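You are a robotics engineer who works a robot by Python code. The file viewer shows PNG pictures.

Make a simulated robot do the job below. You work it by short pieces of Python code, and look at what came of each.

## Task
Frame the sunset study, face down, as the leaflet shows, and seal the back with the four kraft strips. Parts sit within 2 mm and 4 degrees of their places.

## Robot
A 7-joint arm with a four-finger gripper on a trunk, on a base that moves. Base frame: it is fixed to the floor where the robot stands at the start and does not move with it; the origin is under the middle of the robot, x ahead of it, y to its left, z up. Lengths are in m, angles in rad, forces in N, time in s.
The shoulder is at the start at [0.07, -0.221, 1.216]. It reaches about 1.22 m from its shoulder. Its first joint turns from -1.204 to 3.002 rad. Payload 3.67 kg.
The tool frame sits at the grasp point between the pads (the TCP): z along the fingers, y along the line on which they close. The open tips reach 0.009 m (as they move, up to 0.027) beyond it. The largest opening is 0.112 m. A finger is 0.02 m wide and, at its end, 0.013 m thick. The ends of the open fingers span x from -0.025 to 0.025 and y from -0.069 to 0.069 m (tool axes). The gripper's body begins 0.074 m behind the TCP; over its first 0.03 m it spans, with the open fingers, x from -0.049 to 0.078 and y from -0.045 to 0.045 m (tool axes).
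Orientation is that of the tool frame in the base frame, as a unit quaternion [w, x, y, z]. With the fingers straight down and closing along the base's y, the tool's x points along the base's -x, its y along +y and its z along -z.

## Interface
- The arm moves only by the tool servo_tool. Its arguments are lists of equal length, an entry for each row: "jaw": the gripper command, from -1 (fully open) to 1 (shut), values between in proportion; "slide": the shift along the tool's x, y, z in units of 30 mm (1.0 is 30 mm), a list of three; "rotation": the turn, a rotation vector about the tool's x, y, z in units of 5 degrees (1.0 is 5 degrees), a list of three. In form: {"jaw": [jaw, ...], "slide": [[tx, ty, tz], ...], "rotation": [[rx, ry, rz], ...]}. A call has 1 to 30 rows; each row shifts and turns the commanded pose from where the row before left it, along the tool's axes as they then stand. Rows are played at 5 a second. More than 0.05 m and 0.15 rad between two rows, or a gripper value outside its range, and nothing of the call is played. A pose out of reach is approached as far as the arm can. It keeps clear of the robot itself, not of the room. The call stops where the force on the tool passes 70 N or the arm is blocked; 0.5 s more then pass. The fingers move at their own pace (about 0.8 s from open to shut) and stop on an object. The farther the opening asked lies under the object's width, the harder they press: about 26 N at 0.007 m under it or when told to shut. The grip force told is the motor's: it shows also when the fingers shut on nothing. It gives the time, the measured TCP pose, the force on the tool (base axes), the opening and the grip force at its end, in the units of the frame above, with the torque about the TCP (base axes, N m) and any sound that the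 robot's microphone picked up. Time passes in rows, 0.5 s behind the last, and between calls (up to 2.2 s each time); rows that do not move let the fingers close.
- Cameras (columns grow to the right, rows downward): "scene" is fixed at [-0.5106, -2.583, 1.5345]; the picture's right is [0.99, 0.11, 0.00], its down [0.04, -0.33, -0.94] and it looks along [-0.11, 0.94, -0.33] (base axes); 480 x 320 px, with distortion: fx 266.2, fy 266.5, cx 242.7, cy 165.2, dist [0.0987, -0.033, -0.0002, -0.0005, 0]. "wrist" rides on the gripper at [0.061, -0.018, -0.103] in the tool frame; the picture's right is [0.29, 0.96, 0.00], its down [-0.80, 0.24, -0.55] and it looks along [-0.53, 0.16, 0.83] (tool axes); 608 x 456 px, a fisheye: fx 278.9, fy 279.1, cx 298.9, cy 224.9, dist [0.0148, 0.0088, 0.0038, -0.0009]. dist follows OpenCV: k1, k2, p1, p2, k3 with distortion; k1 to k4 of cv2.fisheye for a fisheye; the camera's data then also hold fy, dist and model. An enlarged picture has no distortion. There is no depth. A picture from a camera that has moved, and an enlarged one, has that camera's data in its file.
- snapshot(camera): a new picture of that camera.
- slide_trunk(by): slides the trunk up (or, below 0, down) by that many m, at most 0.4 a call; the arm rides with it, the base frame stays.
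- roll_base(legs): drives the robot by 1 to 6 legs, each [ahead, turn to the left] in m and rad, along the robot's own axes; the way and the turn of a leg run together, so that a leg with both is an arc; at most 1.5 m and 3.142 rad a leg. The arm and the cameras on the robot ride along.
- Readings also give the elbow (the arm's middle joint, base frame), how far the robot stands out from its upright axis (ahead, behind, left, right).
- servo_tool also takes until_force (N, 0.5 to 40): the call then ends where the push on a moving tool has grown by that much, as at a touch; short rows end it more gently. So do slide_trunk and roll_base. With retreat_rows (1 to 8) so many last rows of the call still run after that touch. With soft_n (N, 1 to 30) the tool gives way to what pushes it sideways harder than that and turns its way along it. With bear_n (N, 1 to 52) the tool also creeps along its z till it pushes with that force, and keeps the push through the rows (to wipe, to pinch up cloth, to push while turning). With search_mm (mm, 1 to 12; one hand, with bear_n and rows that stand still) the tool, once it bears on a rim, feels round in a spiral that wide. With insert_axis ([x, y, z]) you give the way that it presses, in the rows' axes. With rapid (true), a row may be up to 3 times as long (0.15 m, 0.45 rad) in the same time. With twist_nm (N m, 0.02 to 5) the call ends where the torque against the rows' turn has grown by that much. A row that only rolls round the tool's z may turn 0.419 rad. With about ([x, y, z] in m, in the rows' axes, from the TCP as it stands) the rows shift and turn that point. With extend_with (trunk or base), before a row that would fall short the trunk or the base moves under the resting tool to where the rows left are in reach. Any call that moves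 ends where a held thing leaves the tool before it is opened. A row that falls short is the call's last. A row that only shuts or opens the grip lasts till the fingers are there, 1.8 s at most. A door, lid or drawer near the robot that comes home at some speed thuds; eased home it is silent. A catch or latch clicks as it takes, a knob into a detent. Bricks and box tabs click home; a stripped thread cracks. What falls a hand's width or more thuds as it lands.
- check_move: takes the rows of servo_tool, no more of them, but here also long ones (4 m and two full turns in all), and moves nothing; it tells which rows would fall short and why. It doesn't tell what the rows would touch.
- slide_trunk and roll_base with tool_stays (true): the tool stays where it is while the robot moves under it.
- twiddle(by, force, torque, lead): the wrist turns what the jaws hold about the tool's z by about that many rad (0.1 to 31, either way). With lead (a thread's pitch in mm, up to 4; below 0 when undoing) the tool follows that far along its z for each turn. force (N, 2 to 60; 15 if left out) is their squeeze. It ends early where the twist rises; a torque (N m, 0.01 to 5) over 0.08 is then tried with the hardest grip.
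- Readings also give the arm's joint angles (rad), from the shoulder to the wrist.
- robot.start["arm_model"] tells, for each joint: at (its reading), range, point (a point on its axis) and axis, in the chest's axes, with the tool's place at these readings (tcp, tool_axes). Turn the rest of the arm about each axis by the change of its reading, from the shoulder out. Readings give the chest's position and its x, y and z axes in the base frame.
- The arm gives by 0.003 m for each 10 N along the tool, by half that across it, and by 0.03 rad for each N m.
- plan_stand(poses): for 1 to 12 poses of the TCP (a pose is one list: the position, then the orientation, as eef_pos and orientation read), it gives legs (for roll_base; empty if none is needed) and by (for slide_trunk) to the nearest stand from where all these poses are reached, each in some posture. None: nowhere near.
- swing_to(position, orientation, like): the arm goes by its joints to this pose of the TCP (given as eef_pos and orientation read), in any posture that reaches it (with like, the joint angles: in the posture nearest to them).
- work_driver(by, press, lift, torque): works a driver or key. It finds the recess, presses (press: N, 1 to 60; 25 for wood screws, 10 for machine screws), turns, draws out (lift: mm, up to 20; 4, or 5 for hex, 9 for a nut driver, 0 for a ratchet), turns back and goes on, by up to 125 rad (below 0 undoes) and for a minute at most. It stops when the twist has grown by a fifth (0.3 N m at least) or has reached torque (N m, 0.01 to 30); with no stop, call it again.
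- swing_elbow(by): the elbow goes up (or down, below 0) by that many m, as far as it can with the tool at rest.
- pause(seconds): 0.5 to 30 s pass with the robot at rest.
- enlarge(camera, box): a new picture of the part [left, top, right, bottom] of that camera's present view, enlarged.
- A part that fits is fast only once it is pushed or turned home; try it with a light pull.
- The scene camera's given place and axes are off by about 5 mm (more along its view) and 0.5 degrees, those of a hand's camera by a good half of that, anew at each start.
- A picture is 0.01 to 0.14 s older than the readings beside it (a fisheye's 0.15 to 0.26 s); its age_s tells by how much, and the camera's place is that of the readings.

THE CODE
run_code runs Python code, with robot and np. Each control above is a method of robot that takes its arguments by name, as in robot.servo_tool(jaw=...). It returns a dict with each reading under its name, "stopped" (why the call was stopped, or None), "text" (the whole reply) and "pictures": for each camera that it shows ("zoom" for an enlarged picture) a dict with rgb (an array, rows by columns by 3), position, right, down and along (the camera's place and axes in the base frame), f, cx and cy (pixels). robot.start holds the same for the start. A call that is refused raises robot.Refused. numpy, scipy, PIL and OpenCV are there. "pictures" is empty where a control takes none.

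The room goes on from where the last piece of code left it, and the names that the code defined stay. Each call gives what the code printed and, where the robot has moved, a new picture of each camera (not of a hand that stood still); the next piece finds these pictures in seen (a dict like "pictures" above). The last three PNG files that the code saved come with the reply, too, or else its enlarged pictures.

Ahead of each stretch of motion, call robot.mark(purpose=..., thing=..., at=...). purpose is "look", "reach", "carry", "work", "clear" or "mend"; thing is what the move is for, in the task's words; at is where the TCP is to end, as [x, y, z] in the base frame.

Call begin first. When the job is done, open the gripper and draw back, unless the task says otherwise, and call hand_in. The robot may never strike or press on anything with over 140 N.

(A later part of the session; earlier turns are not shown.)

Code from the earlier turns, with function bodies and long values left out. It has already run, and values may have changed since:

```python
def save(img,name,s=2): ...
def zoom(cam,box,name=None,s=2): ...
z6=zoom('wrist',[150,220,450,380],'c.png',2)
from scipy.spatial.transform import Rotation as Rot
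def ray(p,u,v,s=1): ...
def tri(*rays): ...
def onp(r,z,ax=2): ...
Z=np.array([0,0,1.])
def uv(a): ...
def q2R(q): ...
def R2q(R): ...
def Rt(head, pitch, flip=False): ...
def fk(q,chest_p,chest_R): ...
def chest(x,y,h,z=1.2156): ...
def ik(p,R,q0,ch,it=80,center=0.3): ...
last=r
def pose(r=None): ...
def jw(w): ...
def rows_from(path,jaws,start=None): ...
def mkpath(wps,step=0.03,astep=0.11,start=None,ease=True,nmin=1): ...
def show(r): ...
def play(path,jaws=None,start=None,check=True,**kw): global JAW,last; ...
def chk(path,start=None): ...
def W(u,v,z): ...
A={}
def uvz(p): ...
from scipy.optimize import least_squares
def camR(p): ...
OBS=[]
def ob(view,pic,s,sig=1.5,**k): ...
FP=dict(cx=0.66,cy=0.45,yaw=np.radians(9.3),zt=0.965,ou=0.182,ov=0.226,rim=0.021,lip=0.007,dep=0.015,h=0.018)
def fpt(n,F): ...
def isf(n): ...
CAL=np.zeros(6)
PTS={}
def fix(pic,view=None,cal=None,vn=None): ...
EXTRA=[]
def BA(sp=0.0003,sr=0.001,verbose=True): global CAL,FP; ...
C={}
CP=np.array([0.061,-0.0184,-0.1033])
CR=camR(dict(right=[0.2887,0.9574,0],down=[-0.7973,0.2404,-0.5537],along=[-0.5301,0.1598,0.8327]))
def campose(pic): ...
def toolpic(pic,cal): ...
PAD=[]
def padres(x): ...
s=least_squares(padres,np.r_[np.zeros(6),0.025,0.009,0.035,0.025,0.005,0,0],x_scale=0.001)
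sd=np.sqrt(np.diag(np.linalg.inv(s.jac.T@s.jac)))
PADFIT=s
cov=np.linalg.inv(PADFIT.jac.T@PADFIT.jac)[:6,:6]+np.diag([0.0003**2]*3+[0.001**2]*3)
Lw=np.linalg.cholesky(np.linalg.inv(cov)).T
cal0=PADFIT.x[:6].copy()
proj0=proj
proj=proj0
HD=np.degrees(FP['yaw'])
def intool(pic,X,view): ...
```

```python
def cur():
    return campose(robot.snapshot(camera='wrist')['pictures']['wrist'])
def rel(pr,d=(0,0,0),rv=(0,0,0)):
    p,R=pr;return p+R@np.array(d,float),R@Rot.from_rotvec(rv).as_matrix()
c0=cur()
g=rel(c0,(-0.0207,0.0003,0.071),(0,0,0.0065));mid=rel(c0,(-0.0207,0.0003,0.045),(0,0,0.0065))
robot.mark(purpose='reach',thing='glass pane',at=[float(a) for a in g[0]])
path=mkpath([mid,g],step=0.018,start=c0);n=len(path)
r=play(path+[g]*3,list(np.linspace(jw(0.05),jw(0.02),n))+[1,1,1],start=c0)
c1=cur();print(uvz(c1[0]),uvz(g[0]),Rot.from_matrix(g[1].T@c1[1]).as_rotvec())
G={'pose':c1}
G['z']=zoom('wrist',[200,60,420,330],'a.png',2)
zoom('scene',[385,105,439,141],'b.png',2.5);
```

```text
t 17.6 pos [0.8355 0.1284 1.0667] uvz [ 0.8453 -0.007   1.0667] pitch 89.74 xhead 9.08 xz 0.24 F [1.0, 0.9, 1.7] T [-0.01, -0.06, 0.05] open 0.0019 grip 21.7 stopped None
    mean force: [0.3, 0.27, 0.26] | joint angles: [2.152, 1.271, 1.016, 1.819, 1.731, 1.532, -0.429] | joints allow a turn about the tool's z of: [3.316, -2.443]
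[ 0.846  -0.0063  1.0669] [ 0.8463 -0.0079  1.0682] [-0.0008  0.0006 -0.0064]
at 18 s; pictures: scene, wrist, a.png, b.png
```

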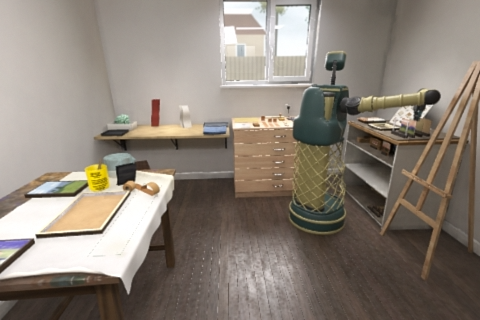

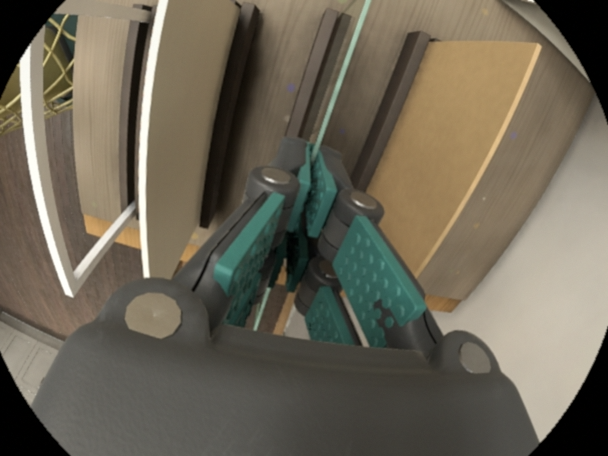

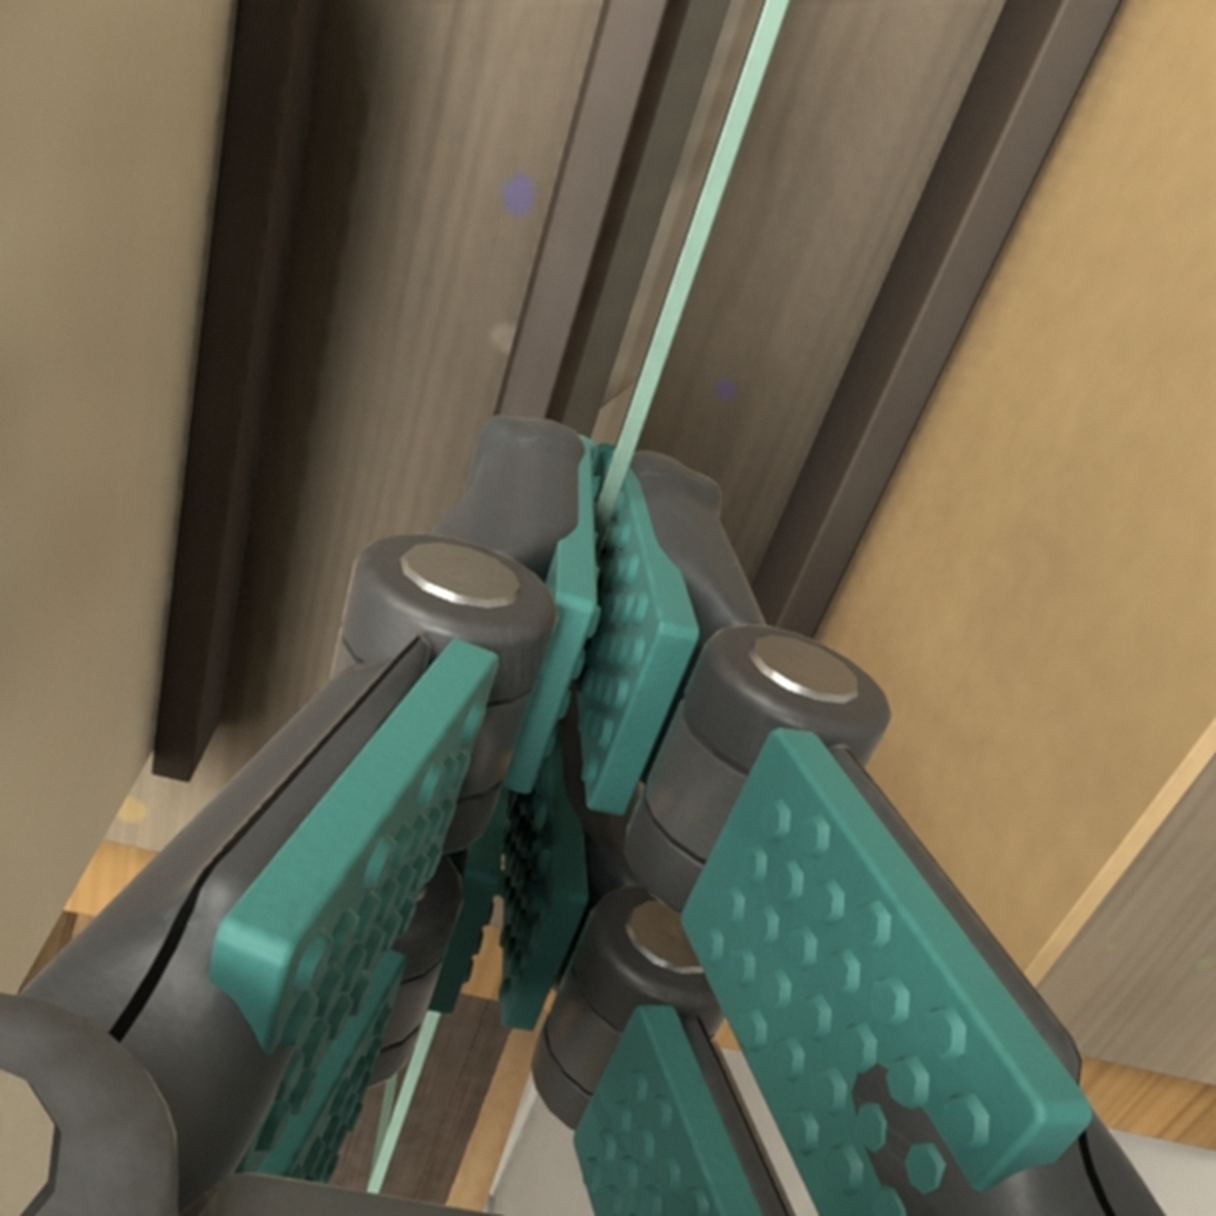

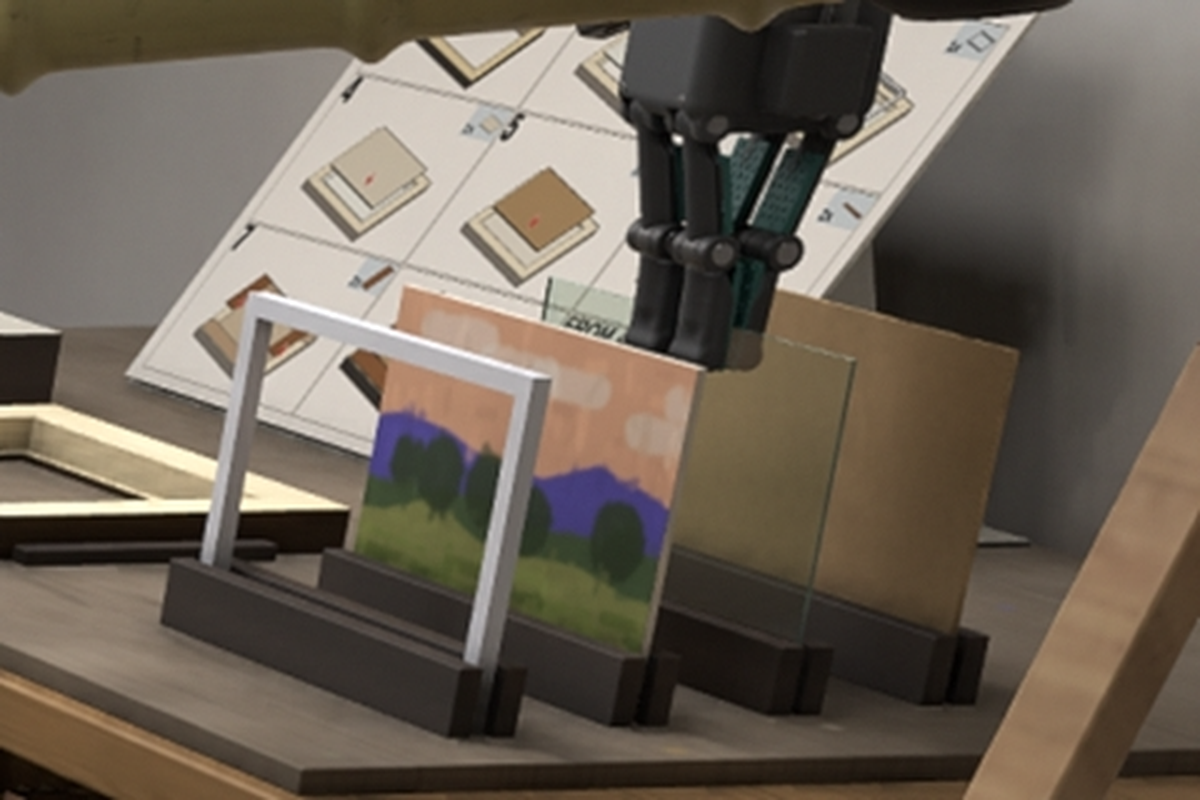

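```python
FC=uvz([FP['cx'],FP['cy'],FP['zt']]);print(FC)
ZT=FC[2];UF=FC[0]+0.0753;VC=FC[1]
E=np.array([-0.0016,0,0.157])
def at(pt,uvz_,R): return W(*uvz_)-R@np.array(pt),R
c1=cur();u0,v0,z0=uvz(c1[0])
pre=at(E,(UF-0.012,VC,ZT+0.008),Rt(HD,40,True))
robot.mark(purpose='carry',thing='glass pane',at=[float(a) for a in pre[0]])
lift=[(c1[0]+Z*h,c1[1]) for h in (0.005,0.016,0.03,0.042)]
path=lift+mkpath([(W(u0,v0+0.03,z0+0.058),c1[1]),(W(u0-0.003,0.21,z0+0.062),Rt(HD,88,True)),at(E,(UF-0.005,VC-0.02,ZT+0.035),Rt(HD,62,True)),pre],step=0.03,astep=0.11,start=lift[-1])
chk(path,c1)
for p,R in path[::2]:print(uvz(p),uvz(p+R@E))
r=play(path,1,start=c1)
```

```text
[0.7483 0.3297 0.9311]
22 rows: every row is in reach
[ 0.846  -0.0063  1.0719] [ 0.8458 -0.0075  0.9149]
[ 0.846  -0.0063  1.0969] [ 0.8458 -0.0075  0.9399]
[0.8461 0.0062 1.1175] [0.8458 0.005  0.9605]
[0.8467 0.0615 1.1266] [0.8476 0.0603 0.9696]
[0.8486 0.1236 1.1282] [0.8513 0.1222 0.9712]
[0.8471 0.1823 1.1288] [0.8516 0.1807 0.9719]
[0.8341 0.2305 1.1279] [0.8521 0.2289 0.972 ]
[0.7917 0.2785 1.1195] [0.8379 0.2769 0.9694]
[0.7463 0.3107 1.1053] [0.819  0.3091 0.9662]
[0.7142 0.3247 1.0772] [0.8145 0.3231 0.9564]
[0.6939 0.3309 1.0447] [0.812  0.3293 0.9412]
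t 18.8 pos [0.8354 0.133  1.1133] uvz [ 0.8459 -0.0025  1.1133] pitch 89.84 xhead 9.08 xz 0.16 F [0.1, 0.2, -0.1] T [0.0, 0.04, -0.01] open 0.0001 grip 21.0 stopped stopped in row 5: the held thing left the tool; the commanded pose is now the measured one
    joint angles: [2.203, 1.255, 1.037, 1.799, 1.772, 1.595, -0.431] | joints allow a turn about the tool's z of: [3.491, -2.443] | stopped in row 5: the held thing left the tool; the commanded pose is now the measured one
at 19 s; pictures: scene, wrist
```

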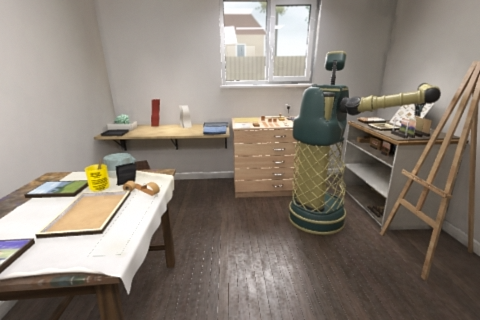

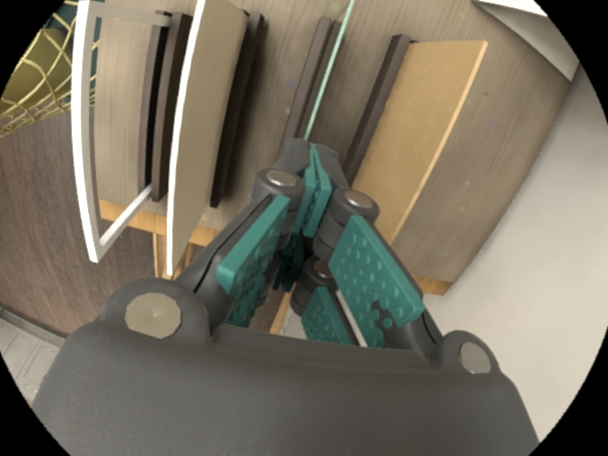

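```python
print(last['text'])
D={};D['g']=zoom('wrist',[230,0,420,200],'a.png',2)
zoom('scene',[385,105,439,141],'b.png',2.5);
zoom('wrist',[200,60,420,330],'c.png',2);
```

```text
t: 18.8
eef_pos: [0.8354, 0.133, 1.1133]
orientation: [-0.001, 0.649, 0.761, 0.001]
wrist_force: [0.1, 0.2, -0.1]
ft_torque: [0.0, 0.04, -0.01]
opening: 0.0001
grip_force: 21.0
joint angles: [2.203, 1.255, 1.037, 1.799, 1.772, 1.595, -0.431]
elbow: [0.6702, -0.3214, 1.3125]
joints allow a turn about the tool's z of: [3.491, -2.443]
trunk travel left (down, up): [-0.664, 0.176]
robot x, y, heading: [0.0, 0.0007, 0.804]
stands out: [0.728, 0.28, 0.3, 0.793]
chest position: [0.0012, 0.0003, 1.2151]
chest axes: [[0.6952, 0.7189, -0.0004], [-0.7189, 0.6952, 0.0003], [0.0005, 0.0001, 1.0]]
stopped in row 5: the held thing left the tool; the commanded pose is now the measured one
at 19 s; pictures: a.png, b.png, c.png
```

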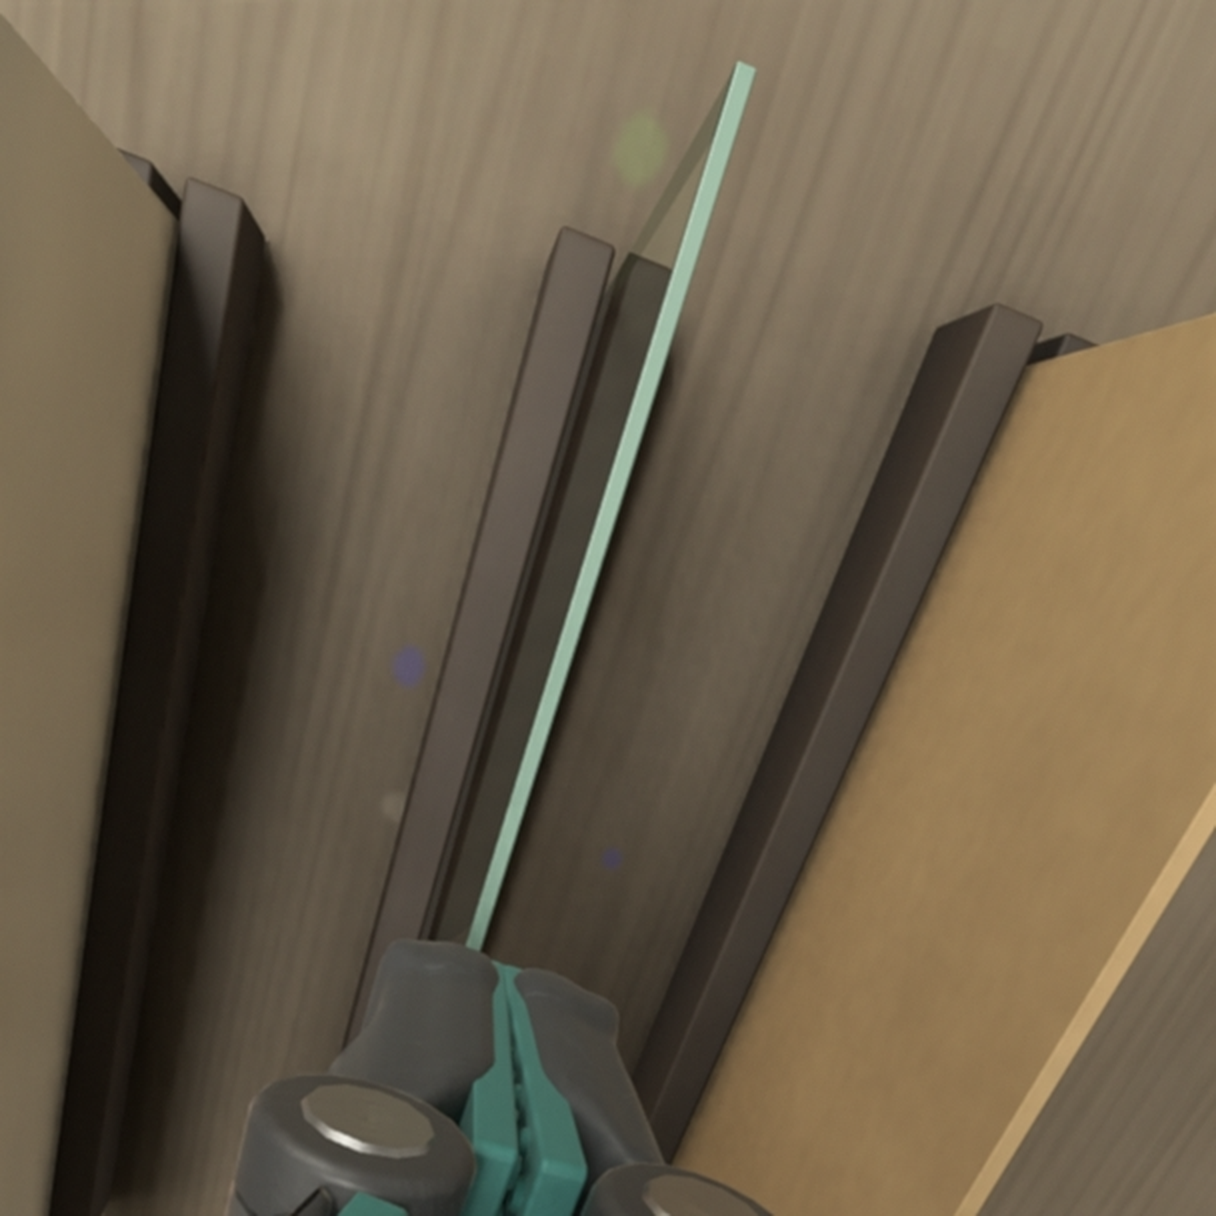

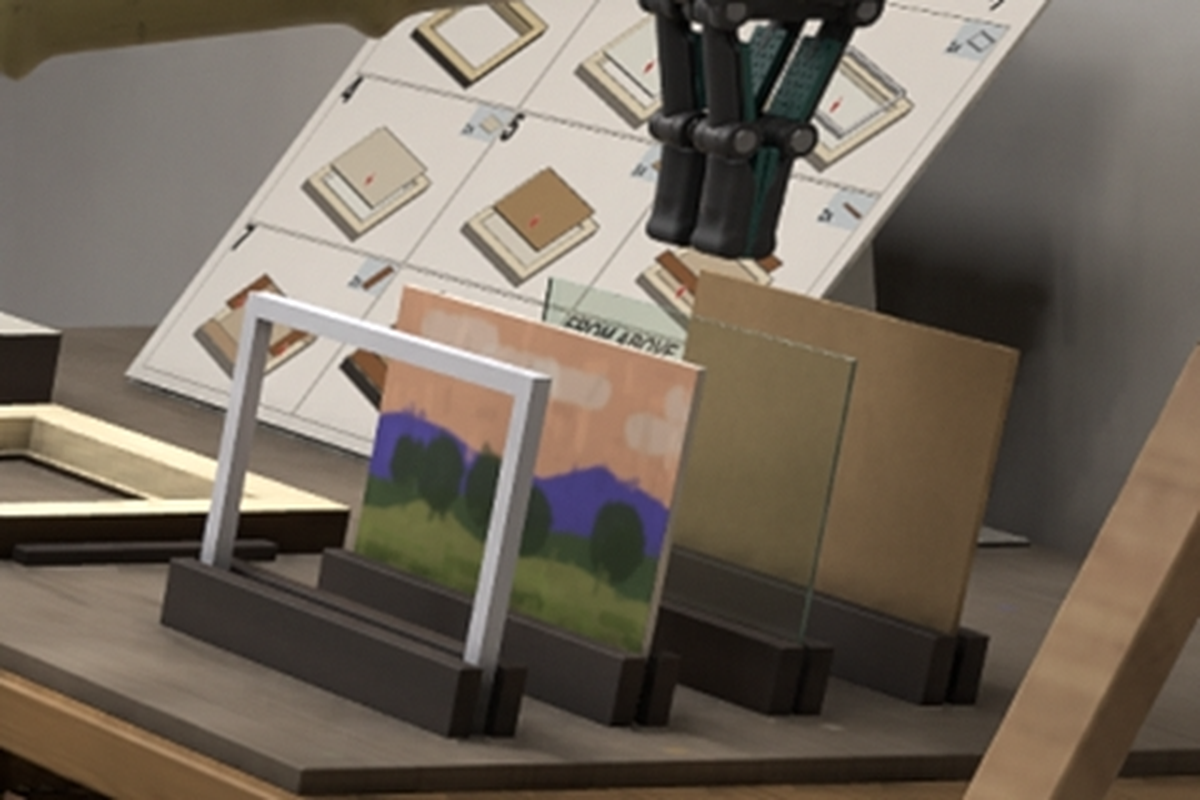

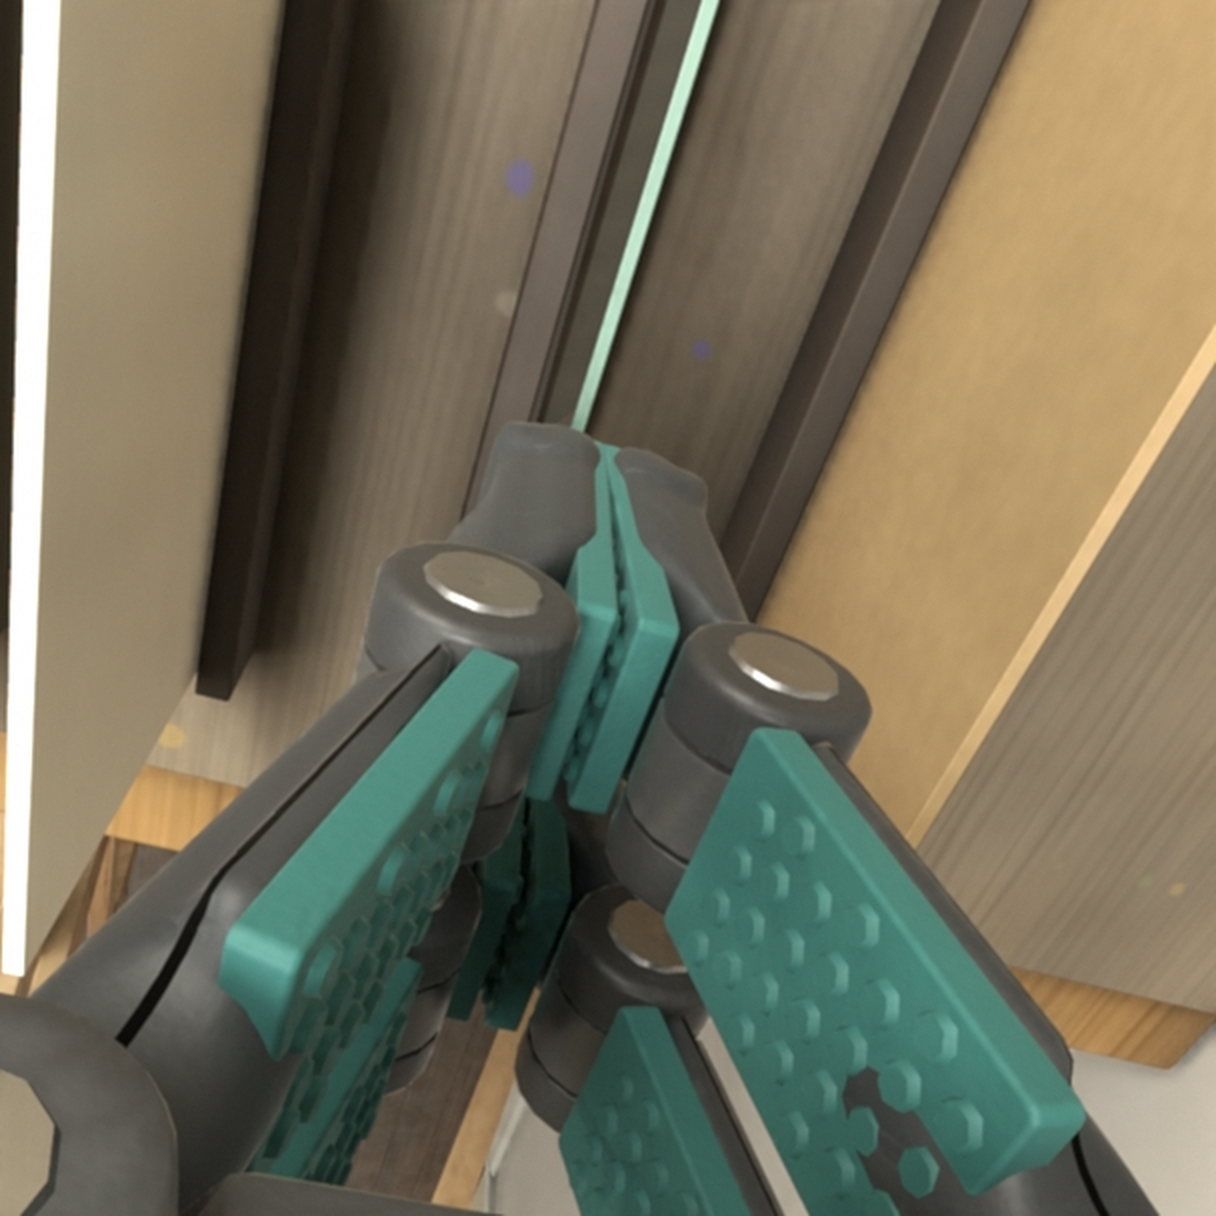

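```python
c2=cur()
gp=W(0.8462,-0.0079,1.0565);g=(gp,Rt(HD,90,True))
robot.mark(purpose='mend',thing='glass pane',at=[float(a) for a in gp])
path=[c2]+mkpath([(gp+Z*0.035,g[1]),g],step=0.015,start=c2);n=len(path)
r=play(path+[g]*5,[jw(0.02)]*n+[1]*5,start=c2)
c3=cur();print(uvz(c3[0]),Rot.from_matrix(g[1].T@c3[1]).as_rotvec())
zoom('wrist',[260,90,380,230],'a.png',2)
up=[(c3[0]+Z*h,c3[1]) for h in (0.002,0.005,0.008,0.008,0.008,0.008)]
r=play(up,1,start=c3)
zoom('wrist',[260,90,380,230],'b.png',2)
zoom('scene',[385,105,439,141],'c.png',2.5);
```

```text
t 22.3 pos [0.838  0.1258 1.0566] uvz [ 0.8473 -0.01    1.0566] pitch 89.74 xhead 9.08 xz -0.24 F [0.3, 0.2, 0.2] T [-0.01, -0.03, 0.01] open 0.0021 grip 22.2 stopped None
    mean force: [-0.13, -0.19, -0.03] | joint angles: [2.152, 1.269, 0.993, 1.817, 1.726, 1.52, -0.433] | joints allow a turn about the tool's z of: [3.316, -2.443]
[ 0.8468 -0.01    1.0576] [ 0.0058 -0.0055  0.0014]
t 23.6 pos [0.8368 0.1275 1.0642] uvz [ 0.8464 -0.0081  1.0642] pitch 89.74 xhead 9.08 xz -0.24 F [0.1, 0.2, -1.6] T [0.04, -0.02, 0.05] open 0.0021 grip 21.8 stopped None
    mean force: [0.01, -0.36, -1.31] | joint angles: [2.161, 1.267, 0.995, 1.817, 1.731, 1.529, -0.431] | joints allow a turn about the tool's z of: [3.316, -2.443]
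at 24 s; pictures: scene, wrist, a.png, b.png, c.png
```

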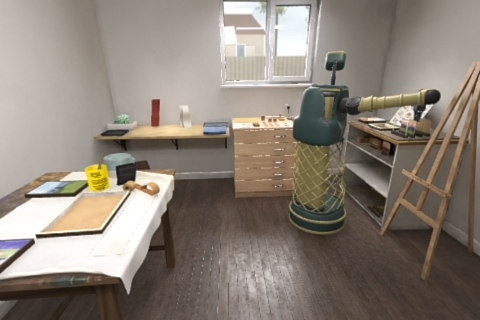

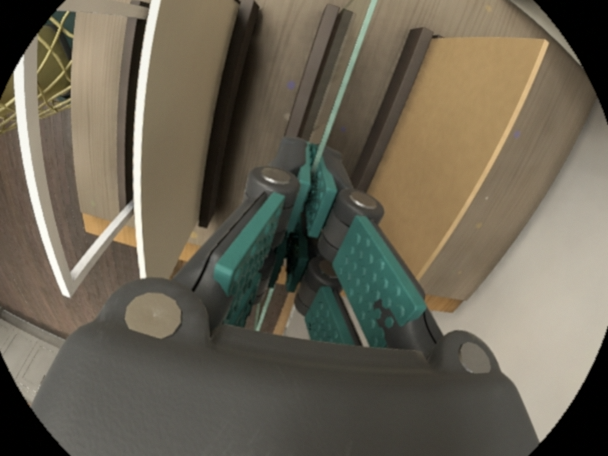

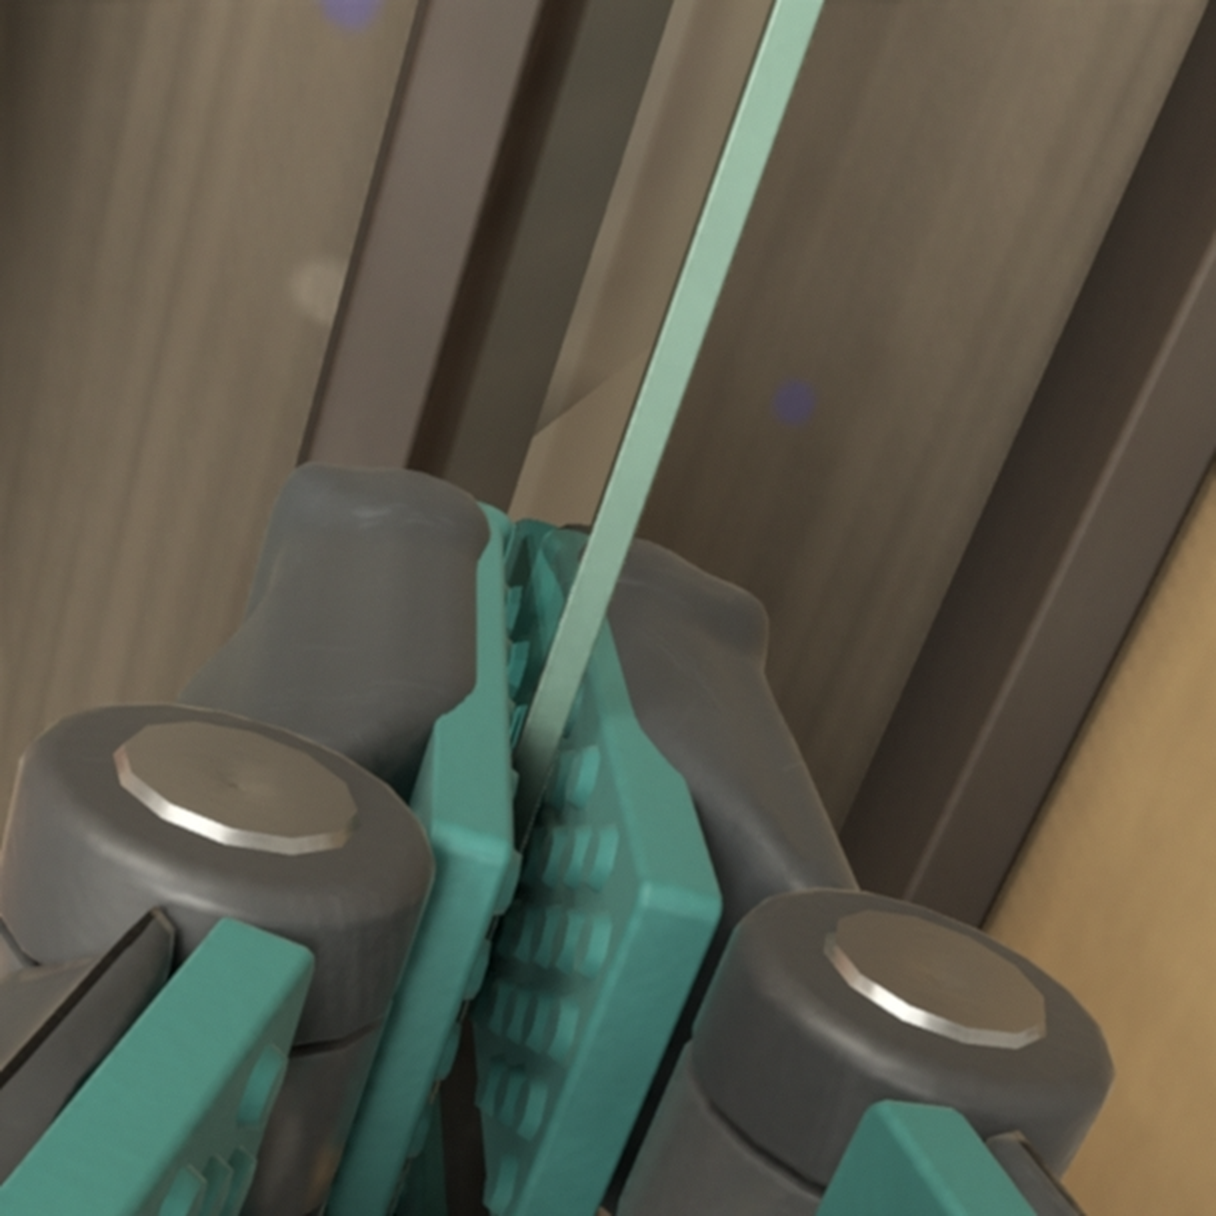

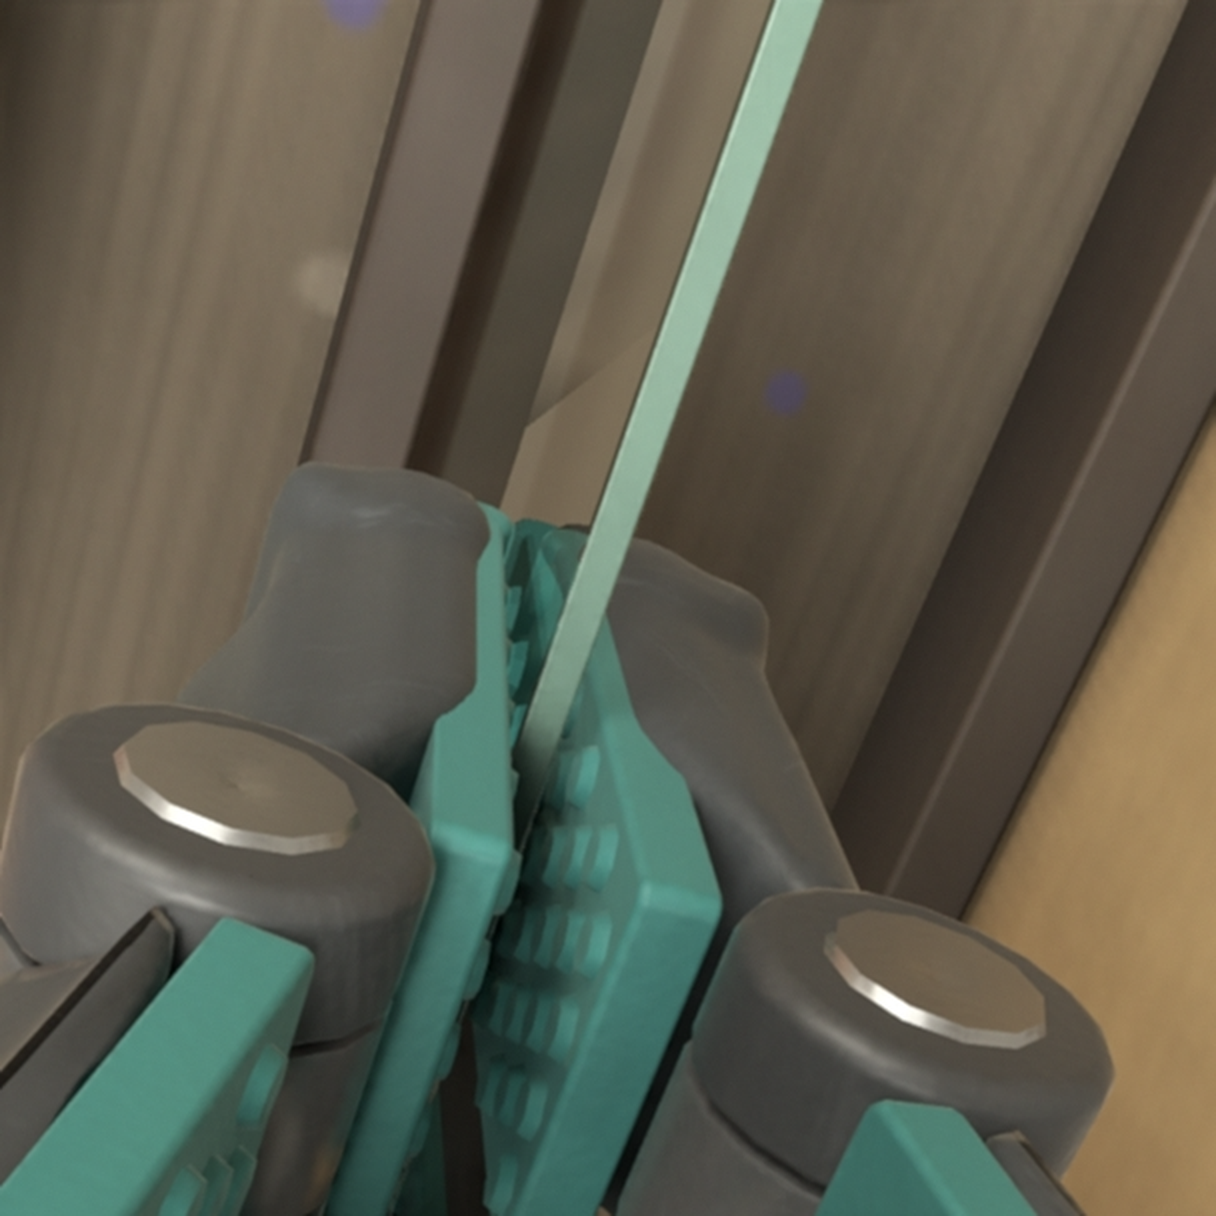

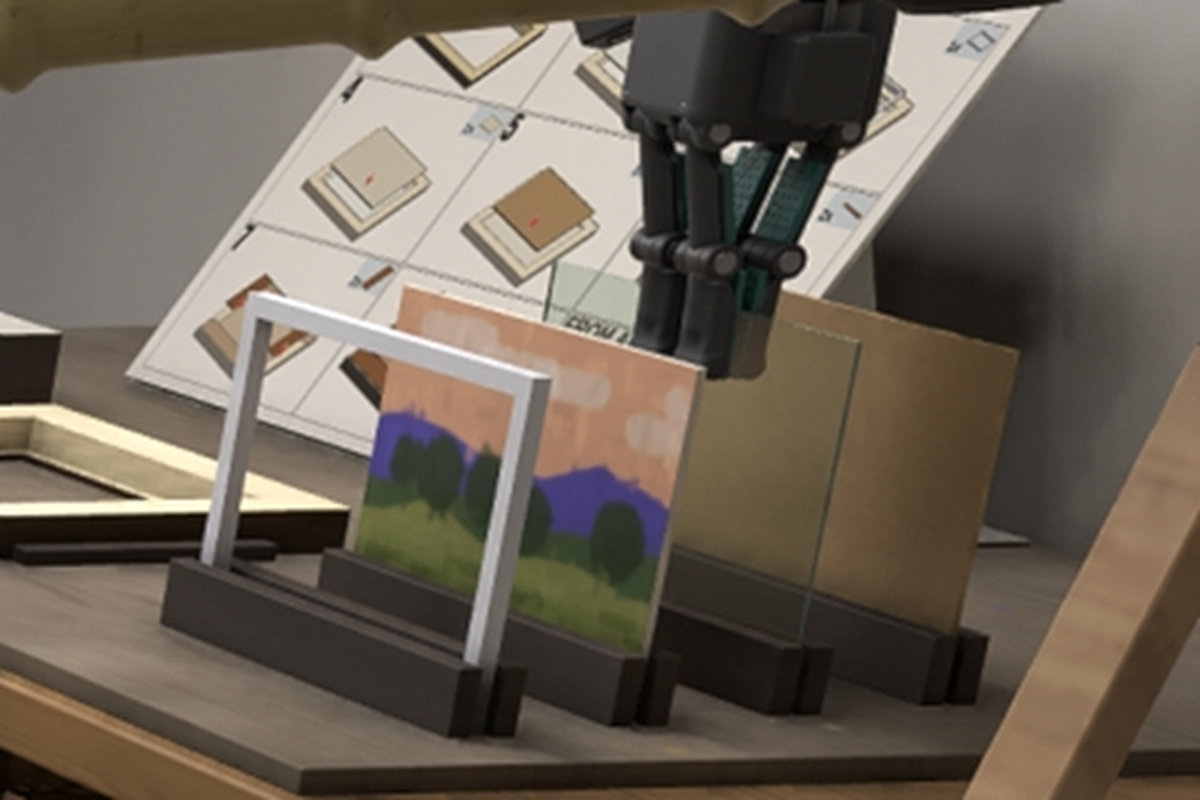

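```python
c4=cur()
E=np.array([0.001,0,0.1475])
pre=at(E,(UF-0.012,VC,ZT+0.008),Rt(HD,40,True))
robot.mark(purpose='carry',thing='glass pane',at=[float(a) for a in pre[0]])
up=[(c4[0]+Z*h,c4[1]) for h in np.arange(1,9)*0.0045]
r=play(up,1,start=c4,until_force=5)
zoom('wrist',[260,90,380,230],'b.png',1.5)
zoom('scene',[385,105,439,141],'c.png',2);
```

```text
t 25.6 pos [0.8363 0.1255 1.1   ] uvz [ 0.8456 -0.01    1.1   ] pitch 89.74 xhead 9.08 xz -0.24 F [-0.4, 0.7, -1.9] T [0.01, -0.01, -0.02] open 0.0021 grip 22.0 stopped None
    joint angles: [2.204, 1.262, 1.012, 1.805, 1.759, 1.583, -0.436] | joints allow a turn about the tool's z of: [3.491, -2.443]
at 26 s; pictures: scene, wrist, b.png, c.png
```

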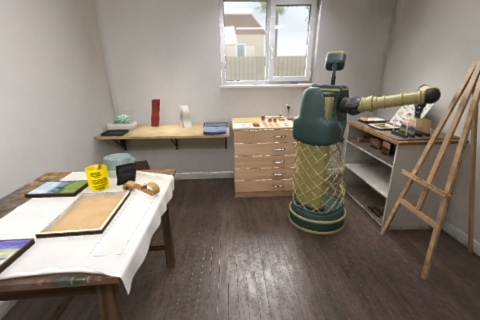

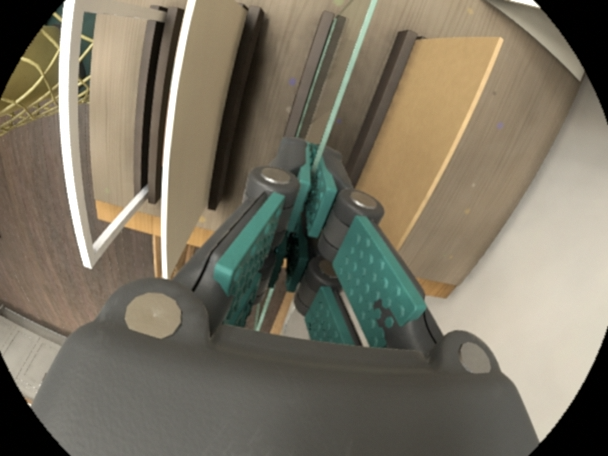

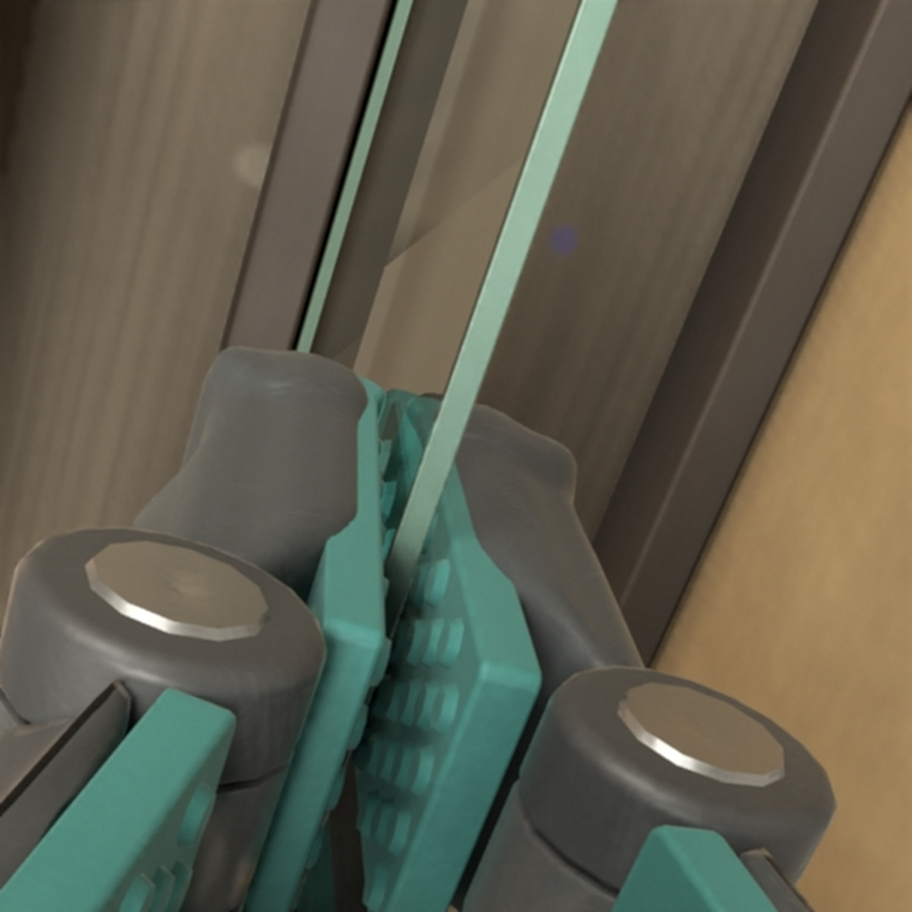

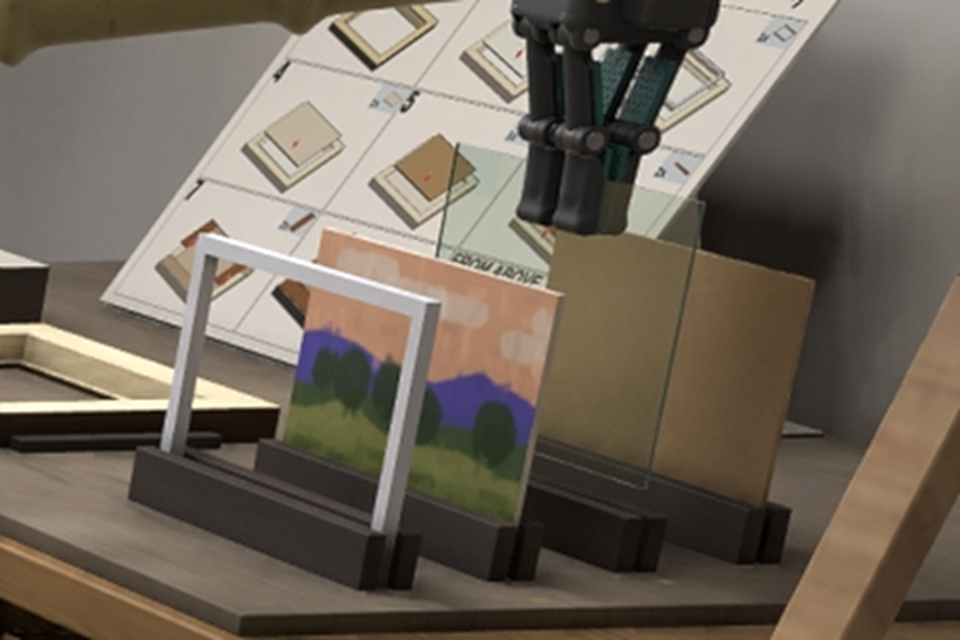

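```python
c5=cur();u0,v0,z0=uvz(c5[0])
path=mkpath([(W(u0,v0+0.04,z0+0.012),c5[1]),(W(u0-0.003,0.21,z0+0.015),Rt(HD,88,True)),at(E,(UF-0.005,VC-0.02,ZT+0.03),Rt(HD,62,True)),pre],step=0.022,astep=0.09,start=c5)
chk(path,c5)
r=play(path,1,start=c5)
```

```text
23 rows: every row is in reach
t 30.6 pos [0.6336 0.4363 1.0343] uvz [0.6953 0.3292 1.0343] pitch 39.84 xhead 9.76 xz 0.18 F [-1.0, 0.2, -1.0] T [0.02, 0.12, -0.02] open 0.0021 grip 22.2 stopped None
    joint angles: [2.077, 0.501, 0.887, 2.072, 1.019, 1.489, 0.682] | joints allow a turn about the tool's z of: [2.793, -4.014]
at 31 s; pictures: scene, wrist
```

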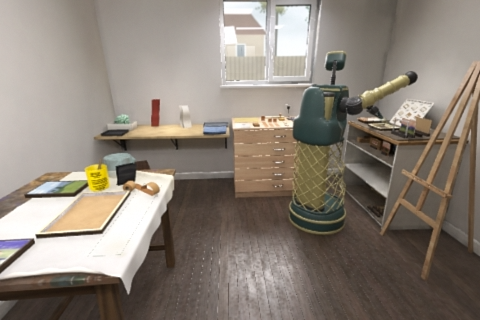

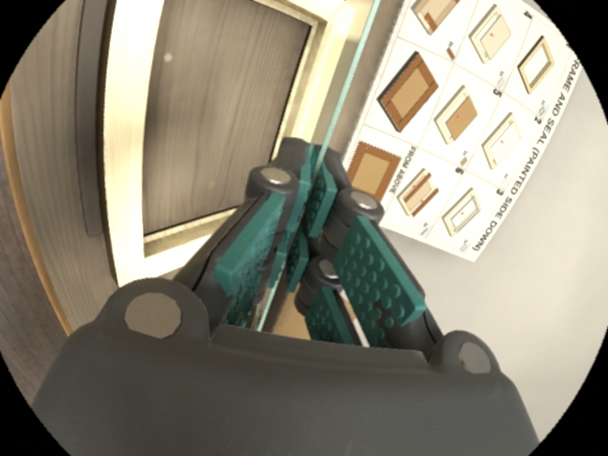

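```python
D={}
D['c']=zoom('wrist',[280,0,380,80],'a.png',2)
D['f']=zoom('wrist',[95,0,380,300],'b.png',2)
D['n']=zoom('wrist',[100,205,200,300],'c.png',2)
D['s']=zoom('scene',[362,105,412,138])
```

```text
at 31 s; pictures: a.png, b.png, c.png
```

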